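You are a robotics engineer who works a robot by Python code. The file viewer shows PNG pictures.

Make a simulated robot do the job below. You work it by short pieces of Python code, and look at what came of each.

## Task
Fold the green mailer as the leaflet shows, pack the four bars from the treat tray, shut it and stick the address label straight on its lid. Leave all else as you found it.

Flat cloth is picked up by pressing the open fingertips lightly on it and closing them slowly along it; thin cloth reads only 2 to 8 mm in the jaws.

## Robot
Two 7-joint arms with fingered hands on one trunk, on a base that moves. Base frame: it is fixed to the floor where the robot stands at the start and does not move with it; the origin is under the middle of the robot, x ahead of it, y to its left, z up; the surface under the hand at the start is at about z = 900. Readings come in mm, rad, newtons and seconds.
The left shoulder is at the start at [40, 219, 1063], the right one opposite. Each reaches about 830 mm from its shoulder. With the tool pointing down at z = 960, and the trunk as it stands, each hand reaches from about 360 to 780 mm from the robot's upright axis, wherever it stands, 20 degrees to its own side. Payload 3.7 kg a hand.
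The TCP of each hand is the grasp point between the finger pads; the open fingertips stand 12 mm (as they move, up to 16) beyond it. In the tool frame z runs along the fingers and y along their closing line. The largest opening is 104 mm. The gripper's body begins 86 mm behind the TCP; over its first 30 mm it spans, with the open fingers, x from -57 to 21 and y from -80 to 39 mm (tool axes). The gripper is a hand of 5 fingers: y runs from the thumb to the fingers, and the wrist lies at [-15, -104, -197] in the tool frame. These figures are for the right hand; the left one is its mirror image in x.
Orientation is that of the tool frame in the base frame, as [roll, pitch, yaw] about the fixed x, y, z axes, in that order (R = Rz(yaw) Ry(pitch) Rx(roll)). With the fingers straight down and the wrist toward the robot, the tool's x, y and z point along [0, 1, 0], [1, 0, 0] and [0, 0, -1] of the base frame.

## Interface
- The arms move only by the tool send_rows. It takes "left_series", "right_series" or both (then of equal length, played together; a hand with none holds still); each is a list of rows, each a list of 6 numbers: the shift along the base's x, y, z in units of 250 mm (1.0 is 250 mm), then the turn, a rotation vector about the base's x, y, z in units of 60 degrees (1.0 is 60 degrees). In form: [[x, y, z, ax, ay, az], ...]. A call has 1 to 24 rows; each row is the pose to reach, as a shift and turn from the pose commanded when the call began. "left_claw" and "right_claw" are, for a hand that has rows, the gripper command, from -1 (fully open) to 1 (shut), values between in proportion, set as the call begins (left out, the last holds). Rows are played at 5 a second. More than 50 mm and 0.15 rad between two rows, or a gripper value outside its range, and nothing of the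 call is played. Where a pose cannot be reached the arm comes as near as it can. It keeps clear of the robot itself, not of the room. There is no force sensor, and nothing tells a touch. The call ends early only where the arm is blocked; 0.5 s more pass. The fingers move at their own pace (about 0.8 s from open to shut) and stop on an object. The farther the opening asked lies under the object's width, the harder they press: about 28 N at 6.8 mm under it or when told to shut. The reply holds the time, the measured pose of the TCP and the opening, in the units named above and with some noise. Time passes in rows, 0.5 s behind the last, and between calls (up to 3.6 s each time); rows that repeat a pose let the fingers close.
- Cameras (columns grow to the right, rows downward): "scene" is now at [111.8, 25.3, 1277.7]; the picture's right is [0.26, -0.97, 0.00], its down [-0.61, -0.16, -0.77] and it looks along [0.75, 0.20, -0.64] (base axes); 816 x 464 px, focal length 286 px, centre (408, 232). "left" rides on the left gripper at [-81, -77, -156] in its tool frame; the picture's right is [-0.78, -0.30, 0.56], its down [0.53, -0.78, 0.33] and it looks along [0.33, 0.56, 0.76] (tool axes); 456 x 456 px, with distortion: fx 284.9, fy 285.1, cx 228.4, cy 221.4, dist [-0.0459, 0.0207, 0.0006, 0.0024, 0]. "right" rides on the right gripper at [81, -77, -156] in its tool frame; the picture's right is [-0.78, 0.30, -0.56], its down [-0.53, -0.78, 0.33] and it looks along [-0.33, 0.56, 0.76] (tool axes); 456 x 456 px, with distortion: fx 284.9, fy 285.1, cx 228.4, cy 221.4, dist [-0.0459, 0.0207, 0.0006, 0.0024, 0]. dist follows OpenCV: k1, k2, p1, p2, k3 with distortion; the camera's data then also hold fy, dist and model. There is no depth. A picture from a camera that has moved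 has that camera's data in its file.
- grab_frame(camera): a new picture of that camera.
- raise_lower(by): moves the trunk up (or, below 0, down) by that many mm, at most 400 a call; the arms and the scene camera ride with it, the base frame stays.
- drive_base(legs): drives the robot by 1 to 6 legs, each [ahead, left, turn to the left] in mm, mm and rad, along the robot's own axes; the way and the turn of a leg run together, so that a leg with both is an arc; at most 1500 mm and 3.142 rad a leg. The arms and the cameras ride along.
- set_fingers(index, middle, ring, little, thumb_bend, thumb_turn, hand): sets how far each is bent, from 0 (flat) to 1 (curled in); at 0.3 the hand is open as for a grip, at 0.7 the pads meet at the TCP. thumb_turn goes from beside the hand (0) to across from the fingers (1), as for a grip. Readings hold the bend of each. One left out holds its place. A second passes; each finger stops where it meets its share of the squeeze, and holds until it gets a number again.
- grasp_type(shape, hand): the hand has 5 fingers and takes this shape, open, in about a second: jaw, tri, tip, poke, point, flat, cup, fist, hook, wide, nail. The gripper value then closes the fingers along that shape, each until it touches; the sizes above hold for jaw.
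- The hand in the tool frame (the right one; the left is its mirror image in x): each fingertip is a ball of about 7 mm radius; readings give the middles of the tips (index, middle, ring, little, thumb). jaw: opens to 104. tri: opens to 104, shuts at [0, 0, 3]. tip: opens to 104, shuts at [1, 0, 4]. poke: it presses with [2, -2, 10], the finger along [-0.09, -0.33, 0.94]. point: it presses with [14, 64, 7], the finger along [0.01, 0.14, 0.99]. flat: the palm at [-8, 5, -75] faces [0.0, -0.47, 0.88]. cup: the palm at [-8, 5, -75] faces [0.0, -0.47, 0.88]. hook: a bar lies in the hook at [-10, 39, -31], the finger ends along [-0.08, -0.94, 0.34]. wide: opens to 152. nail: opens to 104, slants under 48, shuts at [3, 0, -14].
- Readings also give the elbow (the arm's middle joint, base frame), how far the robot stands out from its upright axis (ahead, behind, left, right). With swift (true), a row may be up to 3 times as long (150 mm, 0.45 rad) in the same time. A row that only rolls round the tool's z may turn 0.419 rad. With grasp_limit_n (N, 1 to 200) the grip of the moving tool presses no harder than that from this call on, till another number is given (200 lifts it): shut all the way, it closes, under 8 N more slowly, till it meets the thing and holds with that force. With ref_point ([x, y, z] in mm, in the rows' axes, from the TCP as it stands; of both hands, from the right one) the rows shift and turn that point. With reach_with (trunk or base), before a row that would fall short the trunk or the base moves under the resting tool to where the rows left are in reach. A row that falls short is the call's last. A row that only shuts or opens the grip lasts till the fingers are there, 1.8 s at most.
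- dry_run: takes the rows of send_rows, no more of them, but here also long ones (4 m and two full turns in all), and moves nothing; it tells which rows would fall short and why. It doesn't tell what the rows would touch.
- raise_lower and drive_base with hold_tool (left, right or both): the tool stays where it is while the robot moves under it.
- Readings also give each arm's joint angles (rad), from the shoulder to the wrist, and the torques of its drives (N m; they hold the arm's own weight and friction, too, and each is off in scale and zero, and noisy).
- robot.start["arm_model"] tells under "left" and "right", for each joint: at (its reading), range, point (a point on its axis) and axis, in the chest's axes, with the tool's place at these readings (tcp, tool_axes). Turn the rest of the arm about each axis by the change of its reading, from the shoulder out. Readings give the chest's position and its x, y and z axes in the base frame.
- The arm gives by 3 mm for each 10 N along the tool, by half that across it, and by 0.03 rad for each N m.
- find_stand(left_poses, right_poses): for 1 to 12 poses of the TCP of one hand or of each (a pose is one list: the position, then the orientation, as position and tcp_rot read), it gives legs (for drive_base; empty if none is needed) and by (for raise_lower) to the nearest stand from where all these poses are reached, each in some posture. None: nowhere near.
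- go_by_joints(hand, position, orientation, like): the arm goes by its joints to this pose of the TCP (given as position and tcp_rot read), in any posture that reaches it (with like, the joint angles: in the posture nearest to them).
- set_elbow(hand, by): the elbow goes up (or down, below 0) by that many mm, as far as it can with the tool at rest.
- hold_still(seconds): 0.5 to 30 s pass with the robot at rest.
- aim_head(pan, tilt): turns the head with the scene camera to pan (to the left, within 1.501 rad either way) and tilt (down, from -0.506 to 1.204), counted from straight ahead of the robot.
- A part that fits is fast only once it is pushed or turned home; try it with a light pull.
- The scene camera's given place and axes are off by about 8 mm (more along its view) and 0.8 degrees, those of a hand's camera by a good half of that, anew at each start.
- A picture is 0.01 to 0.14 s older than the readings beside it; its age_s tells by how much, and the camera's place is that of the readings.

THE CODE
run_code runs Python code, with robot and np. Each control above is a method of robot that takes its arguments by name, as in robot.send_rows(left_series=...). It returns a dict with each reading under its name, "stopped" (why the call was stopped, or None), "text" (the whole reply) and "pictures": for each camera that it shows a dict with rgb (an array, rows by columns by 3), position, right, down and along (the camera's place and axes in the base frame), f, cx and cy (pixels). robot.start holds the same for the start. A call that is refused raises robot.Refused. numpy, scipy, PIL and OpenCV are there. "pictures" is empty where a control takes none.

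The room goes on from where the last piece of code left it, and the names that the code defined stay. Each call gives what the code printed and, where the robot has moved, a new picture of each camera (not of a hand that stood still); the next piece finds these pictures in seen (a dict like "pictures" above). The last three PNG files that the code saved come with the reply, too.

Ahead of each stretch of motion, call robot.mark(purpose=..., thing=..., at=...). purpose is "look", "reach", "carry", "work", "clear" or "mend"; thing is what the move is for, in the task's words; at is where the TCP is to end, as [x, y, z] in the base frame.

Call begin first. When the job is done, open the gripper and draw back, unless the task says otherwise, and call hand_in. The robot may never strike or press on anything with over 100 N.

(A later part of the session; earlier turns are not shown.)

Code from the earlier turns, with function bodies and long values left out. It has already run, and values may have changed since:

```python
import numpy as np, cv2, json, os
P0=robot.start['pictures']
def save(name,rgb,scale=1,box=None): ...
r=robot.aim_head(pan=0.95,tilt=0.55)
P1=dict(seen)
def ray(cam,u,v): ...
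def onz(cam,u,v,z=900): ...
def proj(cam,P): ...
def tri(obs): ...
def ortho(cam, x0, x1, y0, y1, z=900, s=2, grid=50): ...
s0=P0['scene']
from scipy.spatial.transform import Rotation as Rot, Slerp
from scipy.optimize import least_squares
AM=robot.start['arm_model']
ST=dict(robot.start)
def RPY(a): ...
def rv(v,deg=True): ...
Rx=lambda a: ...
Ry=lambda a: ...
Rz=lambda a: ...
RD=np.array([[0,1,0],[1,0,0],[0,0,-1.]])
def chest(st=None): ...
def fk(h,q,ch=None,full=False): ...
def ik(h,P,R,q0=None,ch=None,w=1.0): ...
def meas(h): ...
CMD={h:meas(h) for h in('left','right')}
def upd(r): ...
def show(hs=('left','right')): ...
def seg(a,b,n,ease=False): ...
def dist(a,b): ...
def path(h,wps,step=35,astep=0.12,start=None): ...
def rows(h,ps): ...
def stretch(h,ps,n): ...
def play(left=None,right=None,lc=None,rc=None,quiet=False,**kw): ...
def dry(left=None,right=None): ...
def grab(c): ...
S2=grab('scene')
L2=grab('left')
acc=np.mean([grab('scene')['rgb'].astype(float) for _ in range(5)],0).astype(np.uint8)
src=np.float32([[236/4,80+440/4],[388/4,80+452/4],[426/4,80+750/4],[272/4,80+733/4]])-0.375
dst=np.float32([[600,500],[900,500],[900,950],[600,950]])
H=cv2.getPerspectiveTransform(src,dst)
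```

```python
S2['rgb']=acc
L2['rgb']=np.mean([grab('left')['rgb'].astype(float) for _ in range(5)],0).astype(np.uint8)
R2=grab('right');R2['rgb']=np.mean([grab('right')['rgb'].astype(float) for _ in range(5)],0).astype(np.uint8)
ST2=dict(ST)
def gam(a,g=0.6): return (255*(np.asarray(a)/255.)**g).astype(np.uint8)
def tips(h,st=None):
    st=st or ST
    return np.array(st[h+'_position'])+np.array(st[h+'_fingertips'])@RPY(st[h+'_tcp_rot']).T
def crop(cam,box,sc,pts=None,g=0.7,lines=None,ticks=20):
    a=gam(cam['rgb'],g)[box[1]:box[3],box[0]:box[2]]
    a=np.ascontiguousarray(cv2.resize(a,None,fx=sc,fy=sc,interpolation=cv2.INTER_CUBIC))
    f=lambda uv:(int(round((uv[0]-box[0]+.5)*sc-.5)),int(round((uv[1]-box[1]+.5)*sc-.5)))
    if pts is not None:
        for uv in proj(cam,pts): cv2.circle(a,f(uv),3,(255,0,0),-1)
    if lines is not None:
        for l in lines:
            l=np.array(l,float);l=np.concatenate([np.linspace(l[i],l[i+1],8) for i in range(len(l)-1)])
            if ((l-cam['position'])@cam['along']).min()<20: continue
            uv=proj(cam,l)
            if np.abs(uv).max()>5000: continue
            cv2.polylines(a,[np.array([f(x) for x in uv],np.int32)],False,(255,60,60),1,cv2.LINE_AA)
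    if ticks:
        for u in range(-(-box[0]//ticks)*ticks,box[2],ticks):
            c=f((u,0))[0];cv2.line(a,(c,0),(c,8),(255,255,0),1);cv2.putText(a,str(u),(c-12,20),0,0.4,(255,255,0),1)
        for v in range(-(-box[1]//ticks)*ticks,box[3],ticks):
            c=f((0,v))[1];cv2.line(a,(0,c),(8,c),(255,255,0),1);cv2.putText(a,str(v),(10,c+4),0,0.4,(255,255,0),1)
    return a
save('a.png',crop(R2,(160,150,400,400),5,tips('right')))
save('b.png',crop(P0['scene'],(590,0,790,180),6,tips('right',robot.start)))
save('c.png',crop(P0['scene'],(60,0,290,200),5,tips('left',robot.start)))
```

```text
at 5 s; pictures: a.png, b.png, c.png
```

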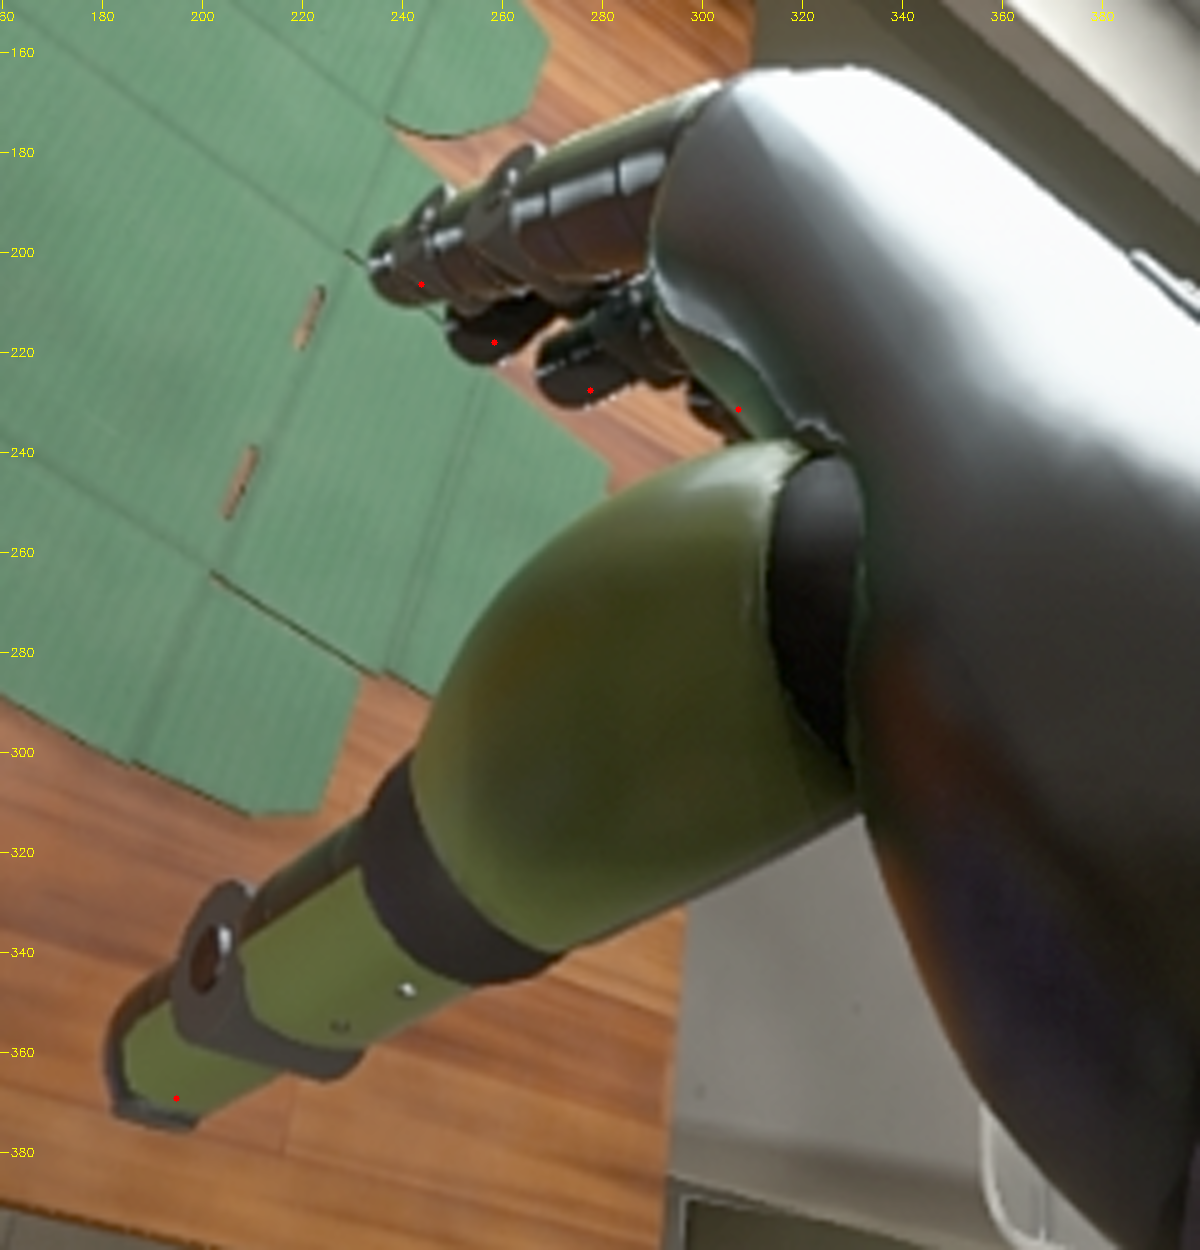

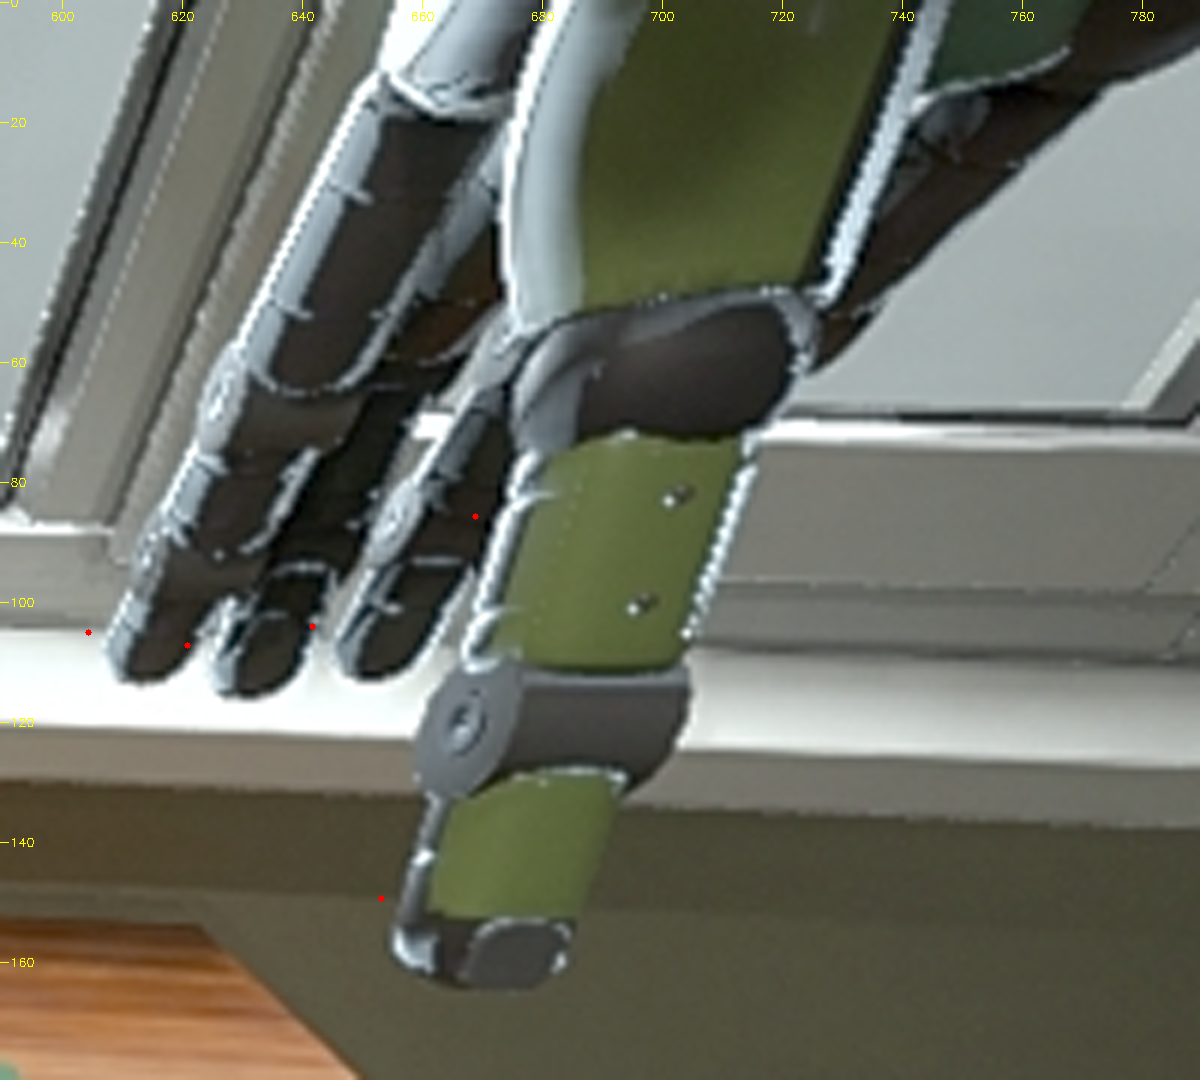

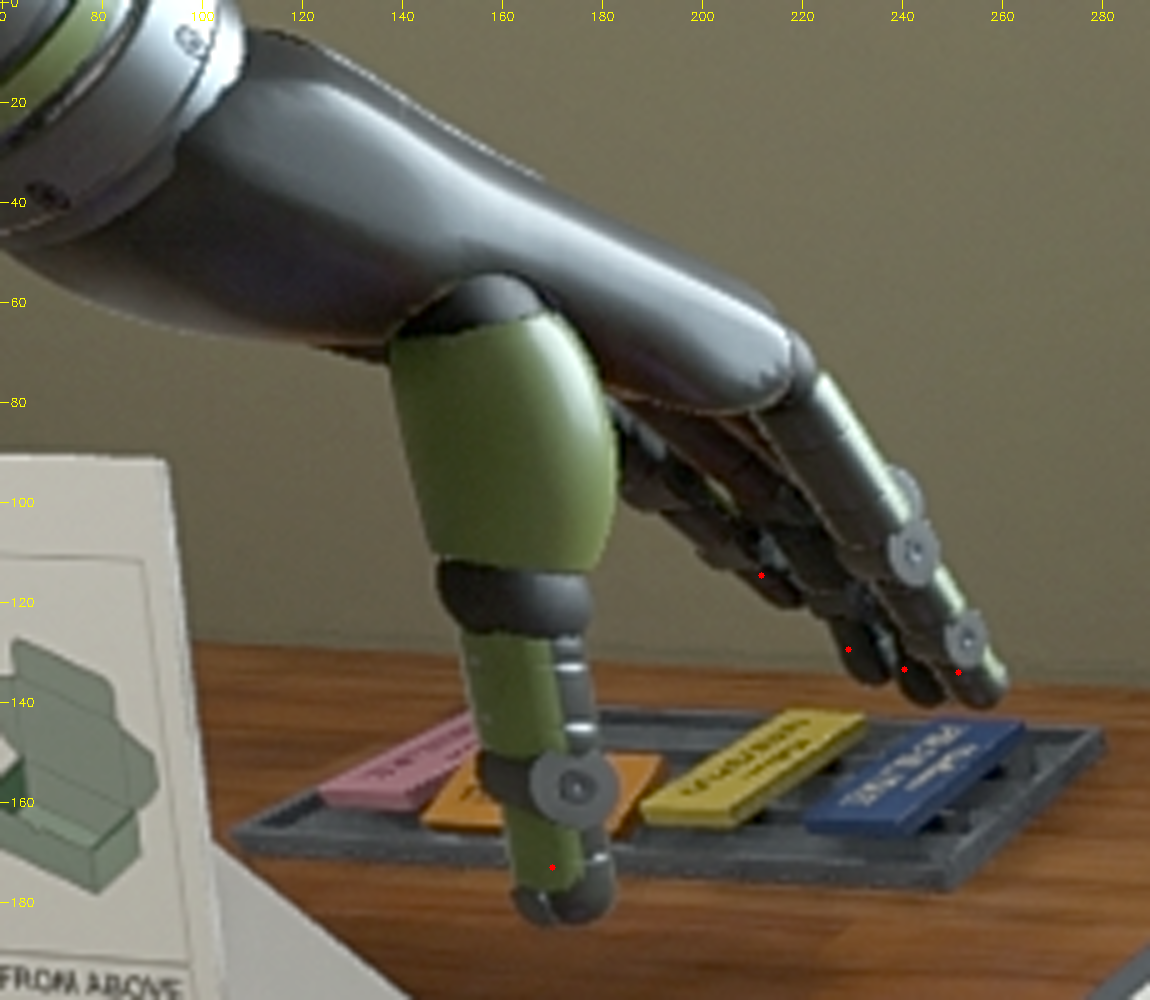

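```python
views={'s0':P0['scene'],'s1':P1['scene'],'s2':S2,'r0':R2,'l0':P0['left'],'l2':L2}
sc=2.0;X0,X1,Y0,Y1=400,1060,-420,260
def green(im):
    f=im.astype(np.float32)+4; return (f[...,1]-f[...,0])/(f[...,1]+f[...,0])
OR={k:ortho(v,X0,X1,Y0,Y1,z=902,s=sc,grid=0) for k,v in views.items()}
ims=[cv2.resize(OR[k],None,fx=.4,fy=.4,interpolation=cv2.INTER_AREA) for k in views]
save('a.png',np.vstack([np.hstack(ims[:3]),np.hstack(ims[3:])]))
save('b.png',gam(ortho(L2,440,960,-200,240,z=902,s=2.5),0.8))
save('c.png',gam(ortho(R2,440,1040,-400,240,z=902,s=2),0.8))
```

```text
at 5 s; pictures: a.png, b.png, c.png
```

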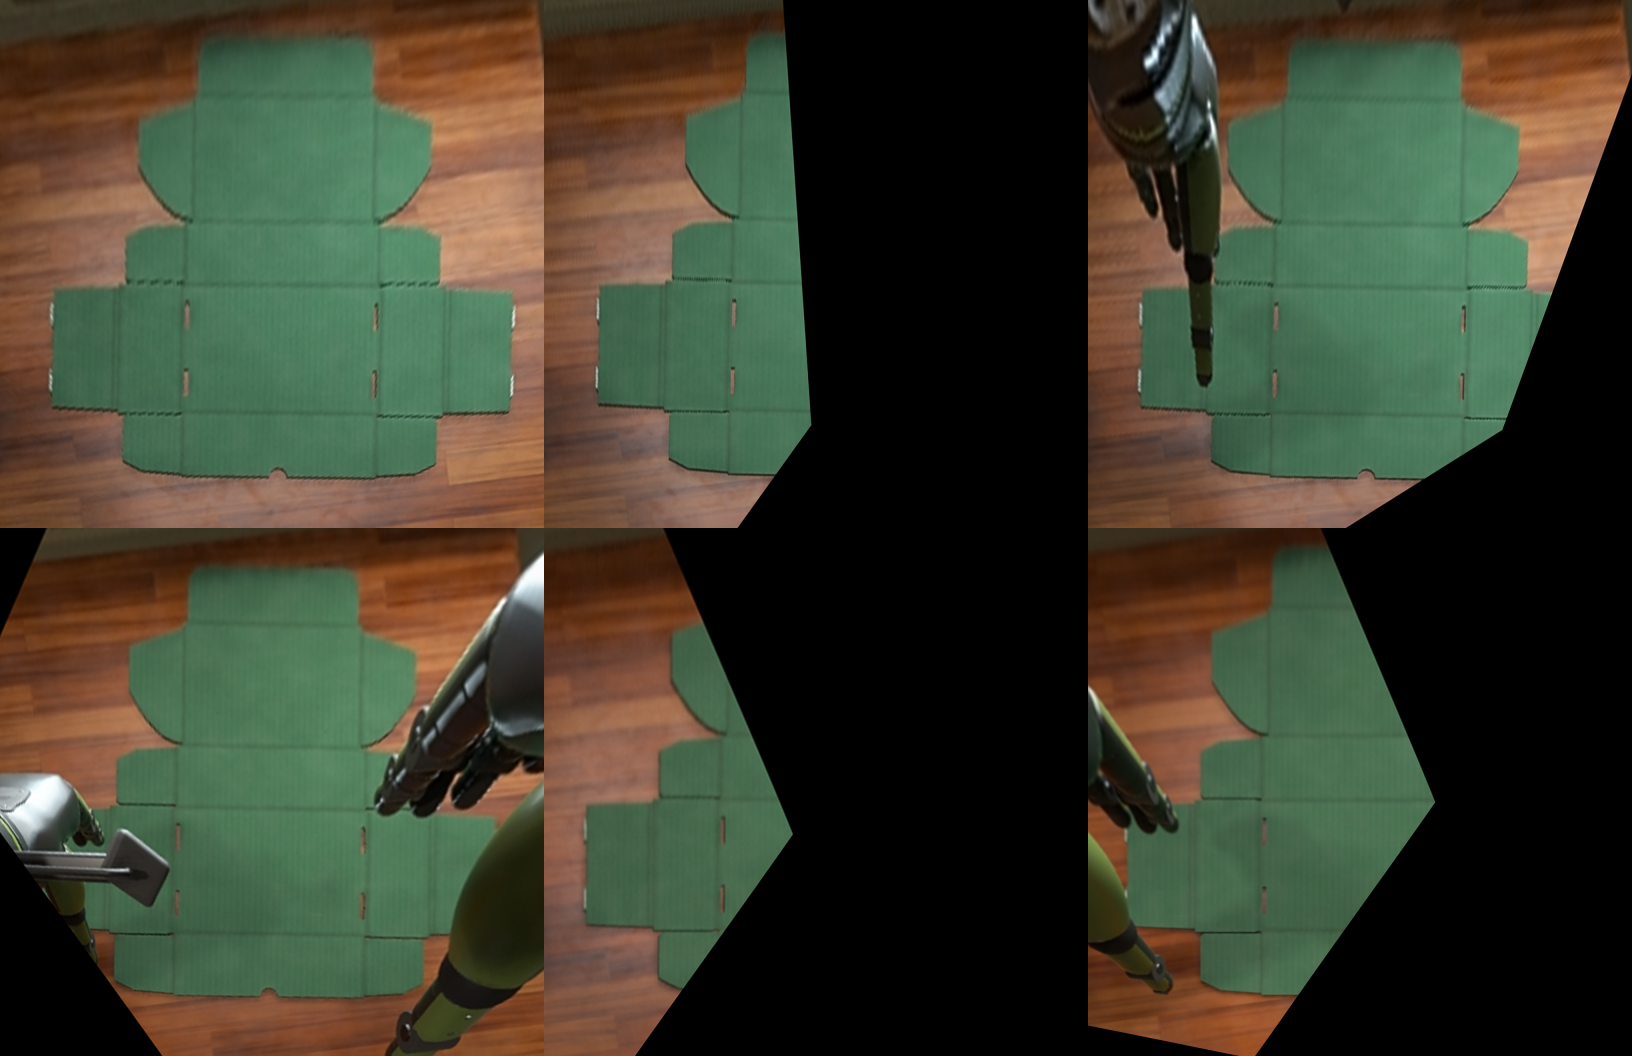

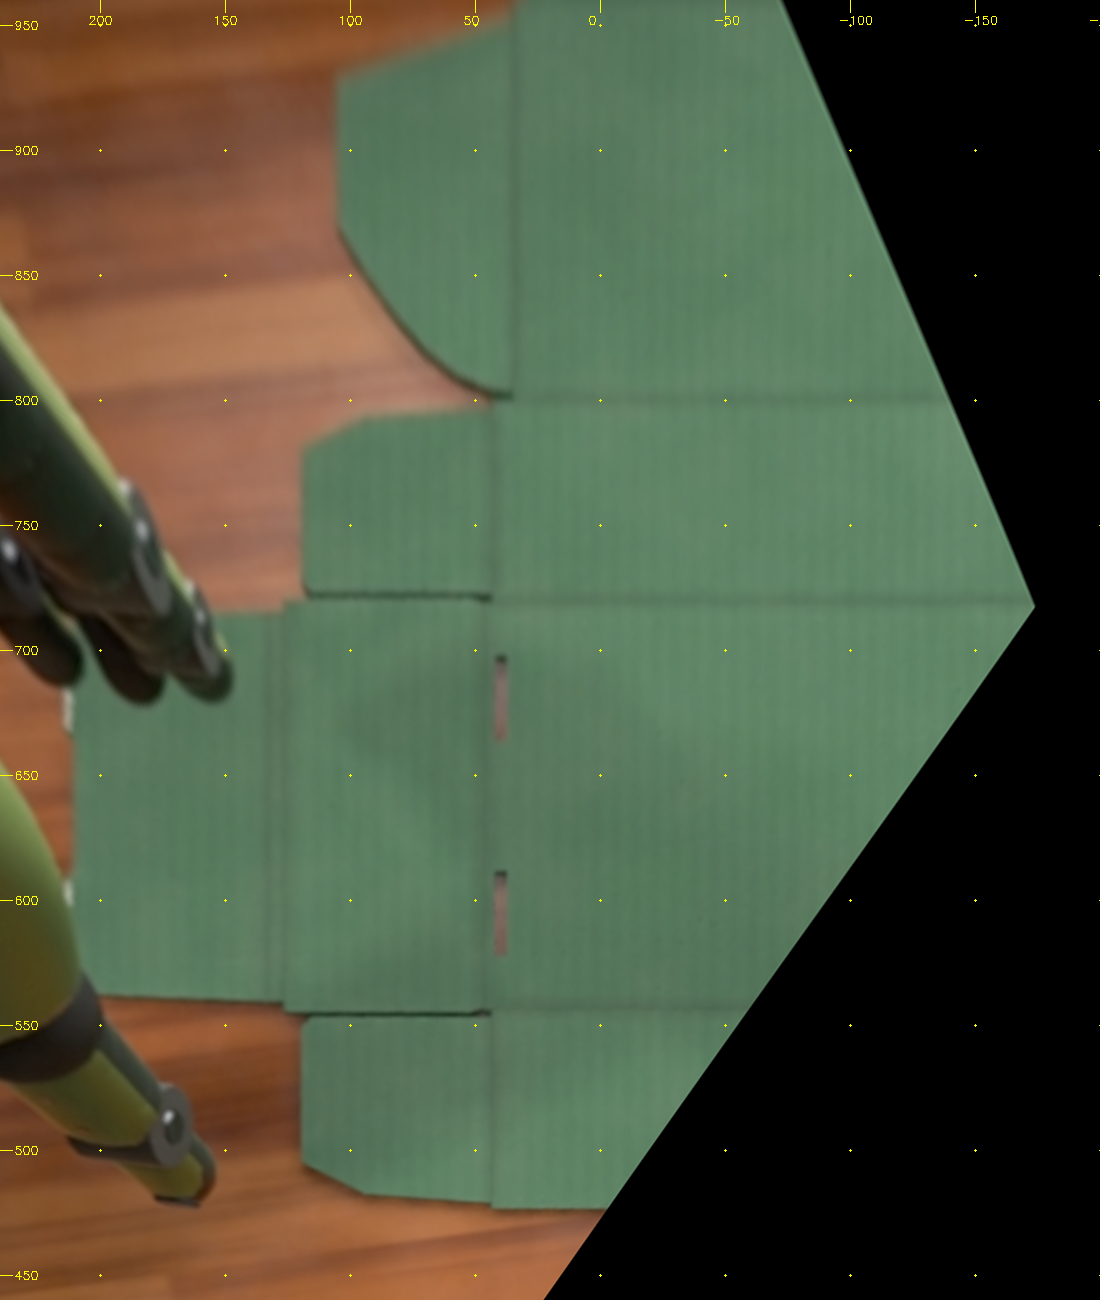

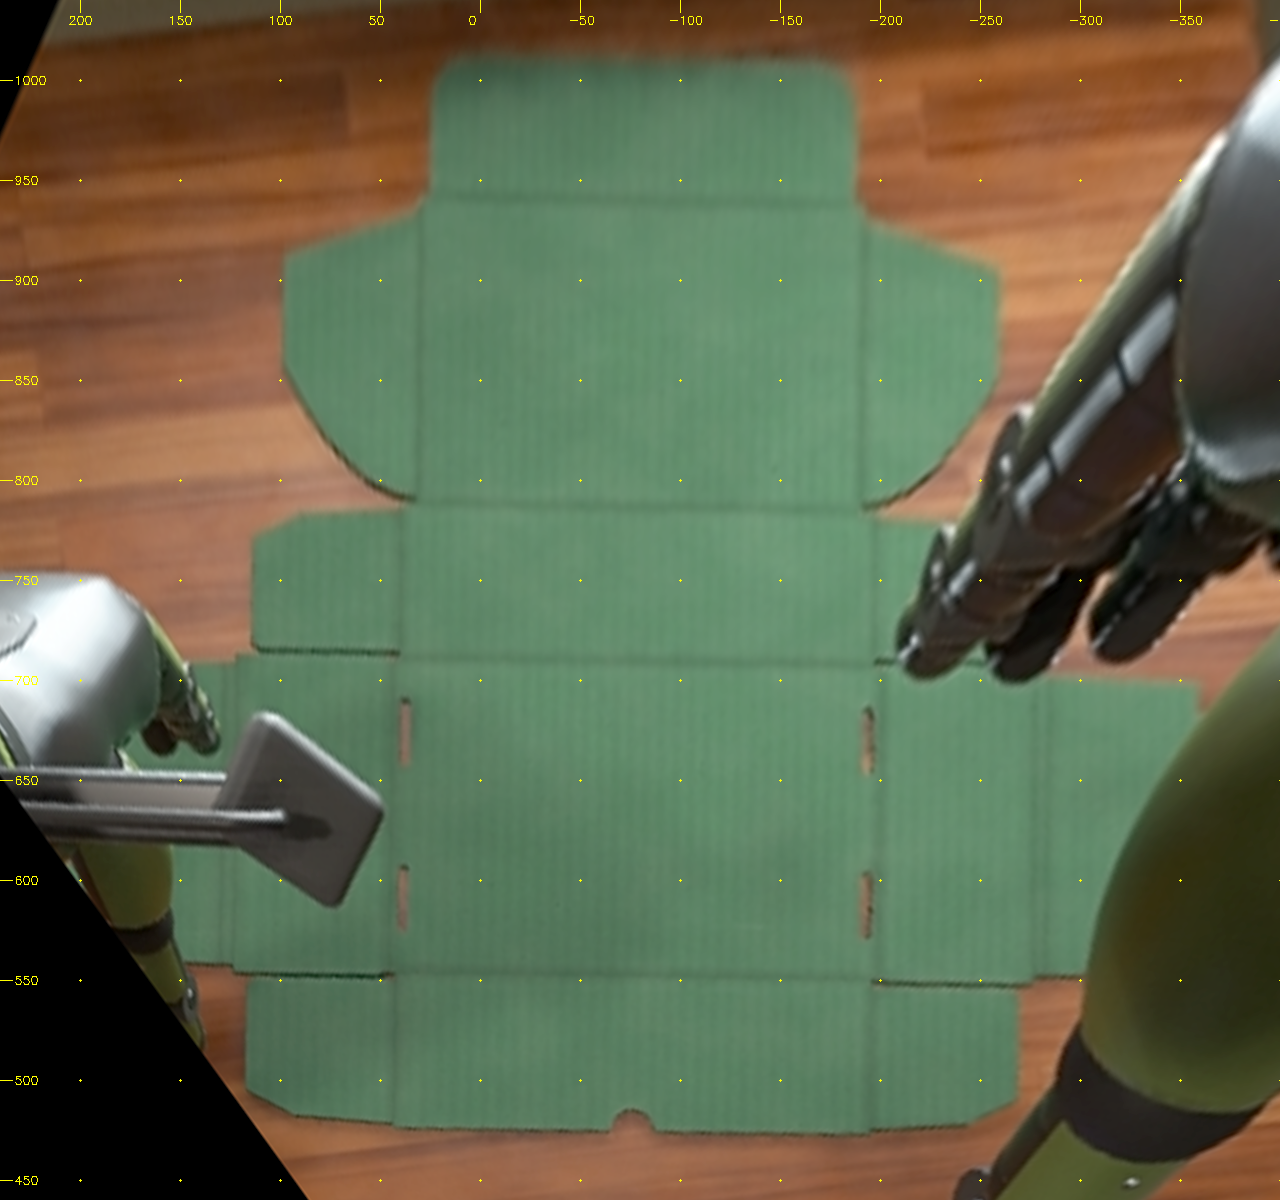

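```python
fp=[(405,732),(403,898),(869,741),(867,905),(632,1115),(255,1098),(1012,1108),(262,530),(285,257),(999,268),(440,65),(843,70),(400,502),(872,512),(240,655),(238,972),(1025,988),(75,662),(70,960),(1198,682),(1195,980),(425,205),(862,215)]
FP=np.array([[1040-r_/2,240-c/2] for c,r_ in fp])
views['r00']=P0['right'];OR['r00']=ortho(P0['right'],X0,X1,Y0,Y1,z=902,s=sc,grid=0)
G={k:cv2.GaussianBlur(np.clip(green(v),-0.2,0.2),(0,0),1.5) for k,v in OR.items()}
obs=[]
ref='s0'
for i,(x,y) in enumerate(FP):
    r_=int((X1-(x-6))*sc);c=int((Y1-(y-12))*sc);w=26;S=44
    T=G[ref][r_-w:r_+w+1,c-w:c+w+1];line=[]
    for k in views:
        a,b=max(r_-w-S,0),max(c-w-S,0)
        I=G[k][a:r_+w+S+1,b:c+w+S+1]
        m=cv2.matchTemplate(I,T,cv2.TM_CCOEFF_NORMED);_,mx,_,l=cv2.minMaxLoc(m)
        rr,cc=a+l[1]+w,b+l[0]+w
        if mx>0.9 and OR[k][rr-w:rr+w,cc-w:cc+w].max(2).min()>8:
            Pw=np.array([X1-rr/sc,Y1-cc/sc,902]);obs.append((i,k,proj(views[k],Pw)[0]));line.append((k,(r_-rr)/sc,(c-cc)/sc))
    print(i,line)
```

```text
0 [('s0', 0.0, 0.0), ('s1', 3.5, -3.5), ('s2', -1.5, -1.0), ('r0', 9.0, 11.5), ('l0', 17.5, 10.5), ('l2', 15.5, 13.5), ('r00', 10.0, 10.0)]
1 [('s0', 0.0, 0.0), ('s1', 3.0, -3.0), ('s2', -1.0, -1.0), ('r0', 10.0, 11.0), ('l0', 15.5, 10.0), ('l2', 13.0, 12.5), ('r00', 11.0, 9.5)]
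2 [('s0', 0.0, 0.0), ('s2', -3.5, 0.5), ('r0', 6.0, 15.5), ('r00', 8.5, 13.5)]
3 [('s0', 0.0, 0.0), ('s2', -2.5, 0.5), ('r0', 8.5, 15.0), ('r00', 9.0, 13.0)]
4 [('s0', 0.0, 0.0), ('s2', -2.0, 0.0), ('r0', 10.5, 11.5), ('r00', 11.0, 10.0)]
5 [('s0', 0.0, 0.0), ('s1', 2.5, -3.0), ('s2', -0.5, -1.0), ('l0', 12.5, 10.0), ('l2', 11.0, 12.0)]
6 [('s0', 0.0, 0.0), ('r0', 10.5, 16.5), ('r00', 11.0, 15.0)]
7 [('s0', 0.0, 0.0), ('s1', 4.0, -2.5), ('r0', 6.5, 12.0), ('l0', 17.0, 13.5), ('l2', 16.0, 17.5), ('r00', 8.0, 11.0)]
8 [('s0', 0.0, 0.0), ('s1', 5.5, -3.5), ('s2', -1.5, -2.0), ('r0', 3.5, 12.0), ('l0', 19.0, 14.0), ('l2', 19.0, 18.5), ('r00', 5.0, 10.5)]
9 [('s0', 0.0, 0.0), ('s2', -4.5, 0.0), ('r0', -1.0, 19.5), ('r00', 0.0, 17.5)]
10 [('s0', 0.0, 0.0), ('s1', 4.0, -4.0), ('s2', -3.0, -2.0), ('r0', -2.0, 13.0), ('l2', 20.0, 18.0), ('r00', -1.0, 11.5)]
11 [('s0', 0.0, 0.0), ('s2', -4.0, -1.0), ('r0', -3.0, 18.5), ('r00', -2.0, 15.5)]
12 [('s0', 0.0, 0.0), ('s1', 4.0, -2.5), ('s2', -1.5, -0.5), ('r0', 6.0, 9.5), ('l0', 18.0, 11.5), ('l2', 17.5, 15.5), ('r00', 7.5, 8.0)]
13 [('s0', 0.0, 0.0), ('s2', -3.0, 0.0), ('r0', 4.5, 22.0), ('r00', 5.5, 18.5)]
14 [('s0', 0.0, 0.0), ('s1', 4.0, -2.5), ('r0', 9.0, 11.5), ('l0', 16.5, 13.5), ('l2', 15.5, 16.5), ('r00', 10.0, 10.0)]
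15 [('s0', 0.0, 0.0), ('s1', 3.0, -3.0), ('s2', -0.5, -1.0), ('r0', 10.5, 10.0), ('l0', 13.5, 9.5), ('l2', 11.5, 13.0), ('r00', 11.5, 8.5)]
16 [('s0', 0.0, 0.0), ('r0', 9.0, 17.0), ('r00', 9.5, 15.0)]
17 [('s0', 0.0, 0.0), ('s1', 4.5, -3.0), ('s2', 0.0, -1.0), ('l0', 15.0, 13.5), ('r00', 9.5, 9.5)]
18 [('s0', 0.0, 0.0), ('s1', 3.5, -2.5), ('s2', 0.5, -1.0), ('l0', 13.5, 12.0), ('l2', 14.5, 20.0)]
19 [('s0', 0.0, 0.0), ('r0', 3.5, 21.0), ('r00', 4.5, 19.0)]
20 [('s0', 0.0, 0.0)]
21 [('s0', 0.0, 0.0), ('s1', 4.0, -4.0), ('s2', -3.0, -1.5), ('r0', 2.0, 12.5), ('l2', 20.0, 17.0), ('r00', 3.5, 11.0)]
22 [('s0', 0.0, 0.0), ('s2', -4.0, -0.5), ('r0', 0.0, 18.0), ('r00', 1.5, 16.0)]
at 5 s; pictures: none, as the robot has not moved
```

```python
obs=[o for o in obs if not(o[0]==18 and o[1]=='l2')]
camof={'s0':'scene','s1':'scene','s2':'scene','r0':'right','r00':'right','l0':'left','l2':'left'}
tR0,tL0,tR2,tL2=tips('right',robot.start),tips('left',robot.start),tips('right',ST2),tips('left',ST2)
kn=[('r0',tR2[0],(241.0,202.8)),('r0',tR2[1],(256,215.6)),('r0',tR2[2],(274.6,224)),('r0',tR2[4],(192.6,363.2)),
('s0',tR0[0],(614.1,107.1)),('s0',tR0[1],(632.1,109.1)),('s0',tR0[2],(652.6,106.2)),('s0',tR0[4],(669.6,153.7)),
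('s0',tL0[0],(255.6,136)),('s0',tL0[1],(244,136)),('s0',tL0[2],(232.8,131.6)),('s0',tL0[4],(172.2,176)),
('s1',tL0[4],(442.6,200.6)),('s1',tL0[0],(508.6,180.6)),
('l2',tL2[0],(209.8,201.2)),('l2',tL2[1],(193.8,213.2)),('l2',tL2[2],(174.8,221.2)),('l2',tL2[4],(257.8,366.2))]
def corr(cam,d):
    C=np.array([cam['right'],cam['down'],cam['along']]).T
    C2=C@Rot.from_rotvec(np.radians(d[3:6])).as_matrix()
    o=dict(cam);o['position']=np.array(cam['position'])+C@d[:3];o['right'],o['down'],o['along']=C2.T;return o
names=['scene','left','right'];vk=list(views)
def unpack(x):
    D={n:x[6*i:6*i+6] for i,n in enumerate(names)};z=x[18];E={k:x[19+3*i:22+3*i] for i,k in enumerate(vk)}
    return D,z,E,x[19+3*len(vk):].reshape(-1,2)
def res(x):
    D,z,E,Q=unpack(x);cs={k:corr(views[k],D[camof[k]]+np.r_[0,0,0,E[k]]) for k in vk};o=[]
    for i,k,uv in obs:o+=list((proj(cs[k],[*Q[i],z])[0]-uv)/0.5)
    for k,Pk,uv in kn:o+=list((proj(cs[k],Pk)[0]-uv)/1.2)
    for n in names:
        s=1 if n=='scene' else .6;o+=list(D[n]/(s*np.array([5,5,8,.6,.6,.6])))
    for k in vk:o+=list(E[k]/0.1)
    o+=list((Q-FP).ravel()/100);o.append((z-903)/10)
    return np.array(o)
x0=np.r_[np.zeros(18),902,np.zeros(3*len(vk)),FP.ravel()]
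s=least_squares(res,x0,loss='soft_l1');CAL,zb,E,Q=unpack(s.x)
np.set_printoptions(precision=2,suppress=True)
print(CAL,zb,E,np.sqrt(np.mean(s.fun**2)),'sd z',np.sqrt(np.linalg.inv(s.jac.T@s.jac)[18,18]))
np.set_printoptions(precision=1,suppress=True)
print(Q[:4]);print(s.fun[2*len(obs):2*len(obs)+2*len(kn)].reshape(-1,2)*1.2)
def G_(n,k=1):
    c=grab(n)
    if k>1:c['rgb']=np.mean([c['rgb'].astype(float)]+[grab(n)['rgb'].astype(float) for _ in range(k-1)],0).astype(np.uint8)
    return corr(c,CAL[n])
save('a.png',gam(ortho(corr(R2,CAL['right']),440,1040,-400,240,z=zb,s=2),0.8))
save('b.png',gam(ortho(corr(L2,CAL['left']),460,860,-60,240,z=zb,s=3.5),0.8))
```

```text
{'scene': array([ 1.17, -5.53,  5.92, -0.1 , -0.95, -0.2 ]), 'left': array([ 3.28,  2.23,  3.56, -0.21,  0.26,  0.03]), 'right': array([ 0.74,  3.27, -5.78,  0.3 ,  0.09, -0.5 ])} 899.1121532716104 {'s0': array([ 0.01, -0.02, -0.01]), 's1': array([0.  , 0.03, 0.01]), 's2': array([-0.02, -0.02, -0.  ]), 'r0': array([-0.  ,  0.09, -0.  ]), 'l0': array([-0.03, -0.04, -0.  ]), 'l2': array([0.01, 0.06, 0.01]), 'r00': array([ 0.02, -0.07, -0.02])} 0.5148933562862162 sd z 1.1513256193031118
[[ 677.8   37.8]
 [ 594.3   37.7]
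 [ 673.7 -194.2]
 [ 592.  -194.6]]
[[ 0.7  1.4]
 [-0.2  0.2]
 [ 0.   1.5]
 [-0.  -3.1]
 [ 0.9 -0.6]
 [ 0.2 -0.5]
 [ 1.5 -0.8]
 [-2.   0. ]
 [-1.2  0.4]
 [-0.3 -0.2]
 [-0.1  0.2]
 [ 0.2  0.8]
 [ 0.8 -0.7]
 [-0.4  1. ]
 [ 0.4  0. ]
 [-0.   0.7]
 [ 0.3  1.5]
 [-1.1 -0.7]]
at 5 s; pictures: a.png, b.png
```

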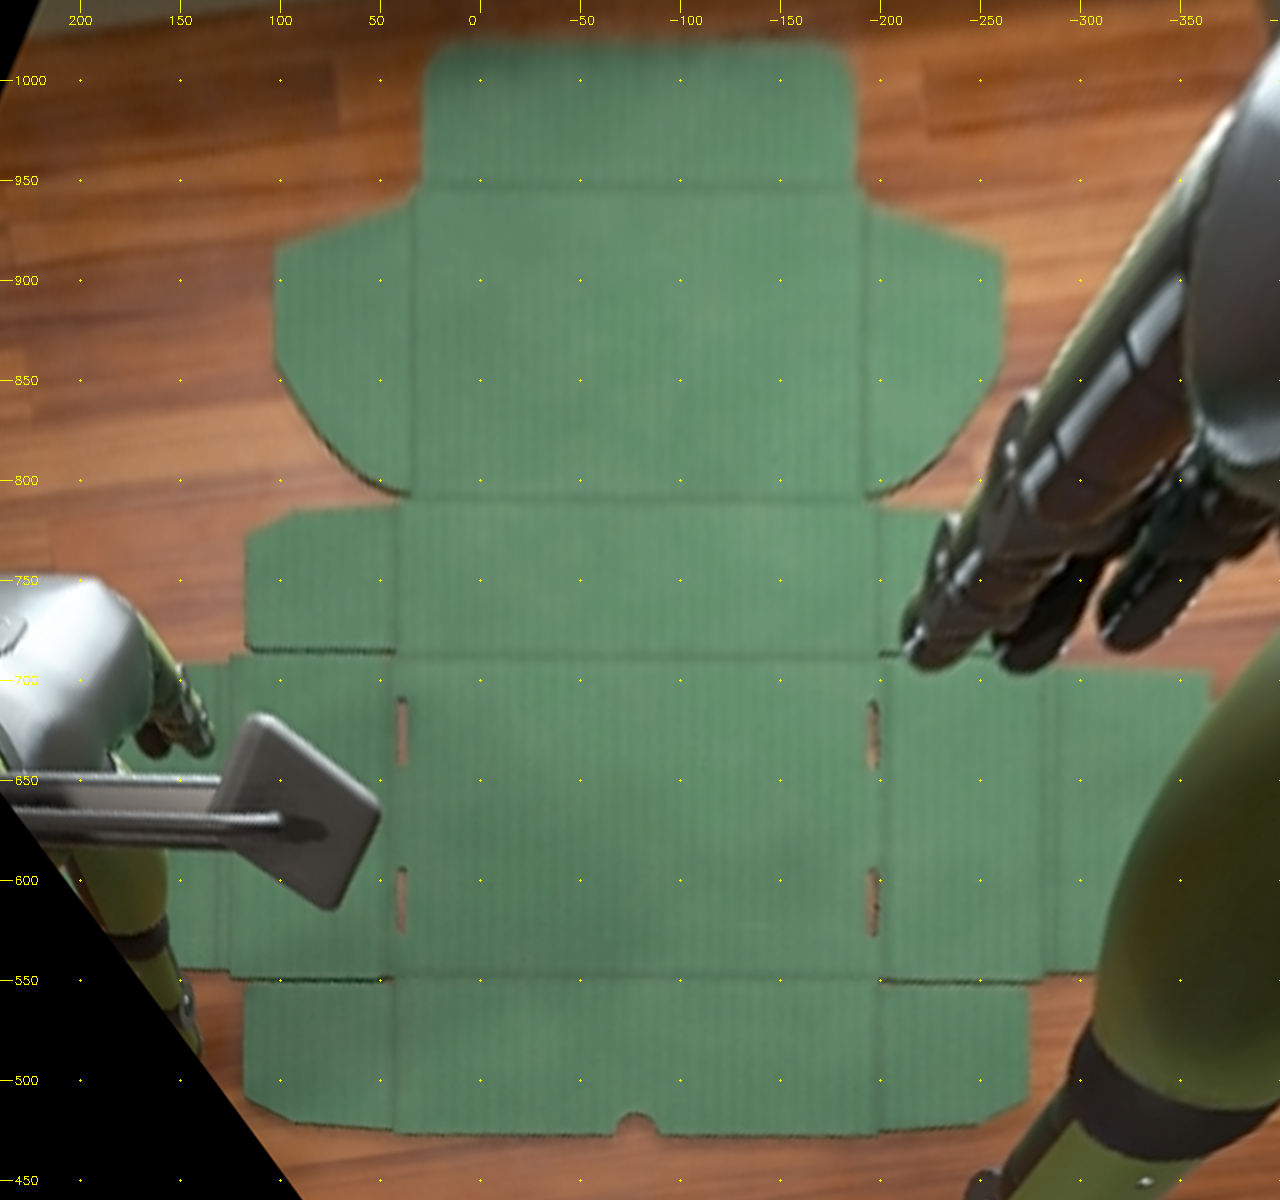

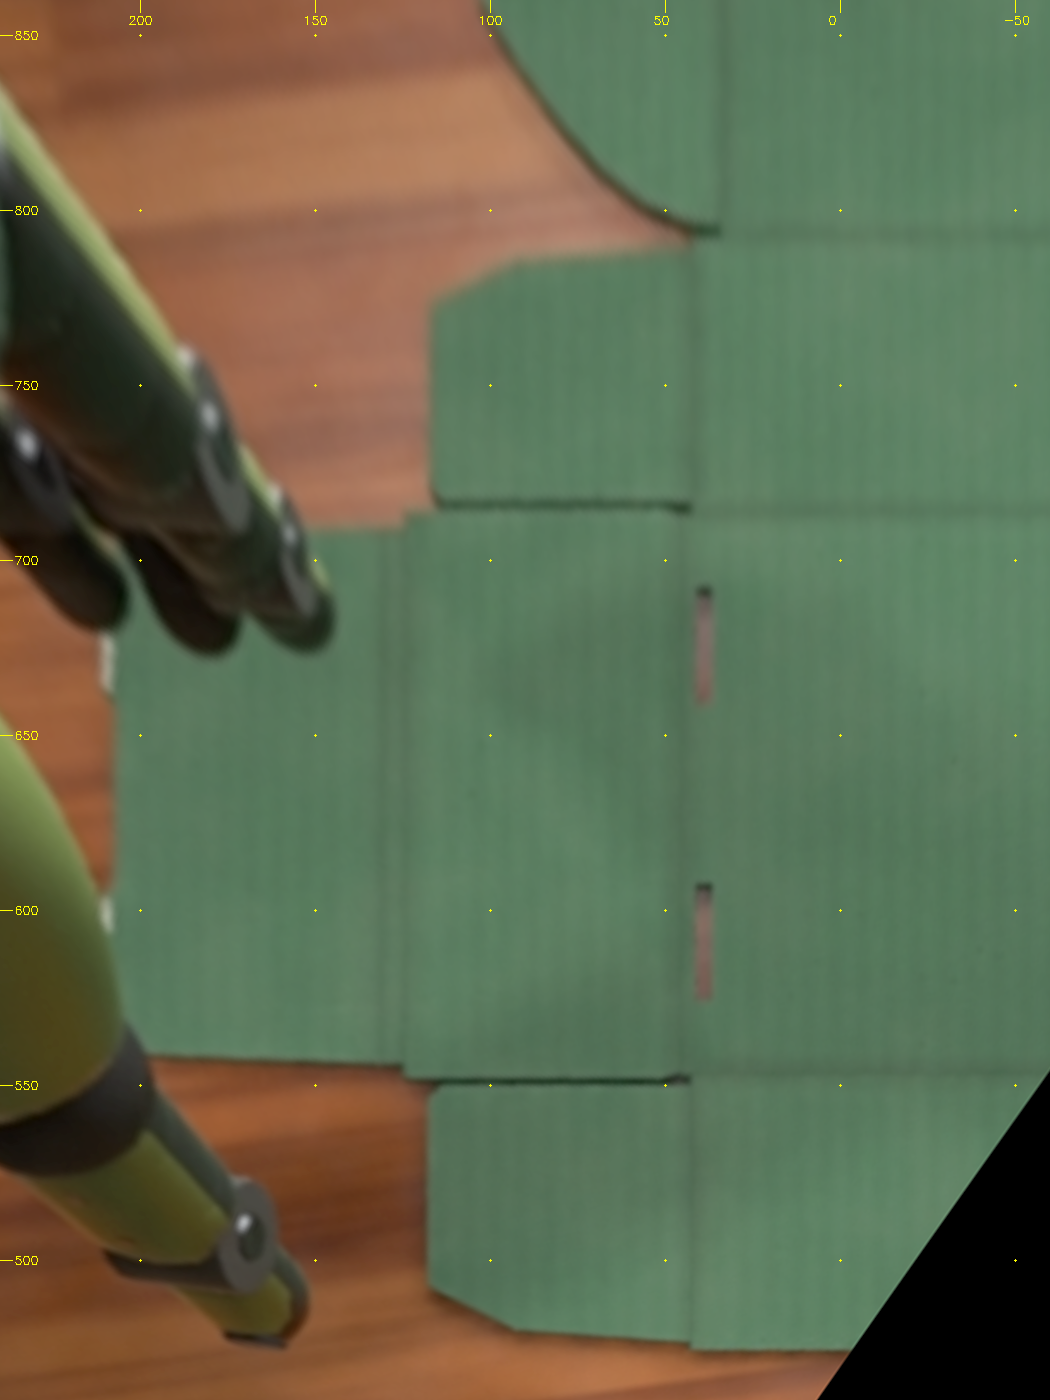

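```python
def intool(cam,st,h,u,v,xt):
    p,d=ray(cam,u,v);R=RPY(st[h+'_tcp_rot']);p=R.T@(p-np.array(st[h+'_position']));d=R.T@d
    return p+d*(xt-p[0])/d[0]
c0=corr(P0['scene'],CAL['scene'])
for n,(a,b,xt) in dict(itip=(980,682,-6.4),DIP=(965,638,-14),PIP=(912,552,-14),MCP=(790,368,-7),back1=(770,300,-7),back2=(300,35,0),ttip=(563,882,0),tIP=(573,787,-9),tMCP=(513,597,0),tbase=(490,305,0),palm=(650,395,-12),heel=(200,330,0)).items():
    print(n,intool(c0,robot.start,'left',60+a/5-.4,b/5-.4,xt))
cr=corr(R2,CAL['right'])
for n,(a,b,xt) in dict(DIP=(430,208,14),PIP=(510,178,14),tIP=(208,957,9),ttip=(165,1068,0),tMCP=(450,880,0),tbase=(830,600,0),nail1=(113,1108,4),nail2=(197,1122,0)).items():
    print('R',n,intool(cr,ST2,'right',160+a/5-.4,150+b/5-.4,xt))
save('a.png',crop(corr(P1['scene'],CAL['scene']),(400,0,560,220),6,tL0))
save('b.png',crop(corr(L2,CAL['left']),(200,310,290,400),10,tL2,ticks=10))
```

```text
itip [-6.4 61.2  3.5]
DIP [-14.   53.6 -11.5]
PIP [-14.   46.8 -34.4]
MCP [ -7.   38.9 -75.1]
back1 [ -7.   40.5 -87.8]
back2 [   0.   -24.1 -134.2]
ttip [  0.  -58.2   1.4]
tIP [ -9.  -52.3 -17.8]
tMCP [  0.  -38.2 -49.5]
tbase [  0.  -14.9 -94.8]
palm [-12.   -1.2 -77.7]
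heel [  0.  -62.6 -98.4]
R DIP [ 14.   57.4 -12.7]
R PIP [ 14.   51.2 -33.3]
R tIP [  9.  -51.9 -15.9]
R ttip [  0.  -61.    2.5]
R tMCP [  0.  -40.9 -42.1]
R tbase [  0.  -18.9 -84.6]
R nail1 [  4.  -66.9   3.5]
R nail2 [  0.  -66.   -8.8]
at 5 s; pictures: a.png, b.png
```

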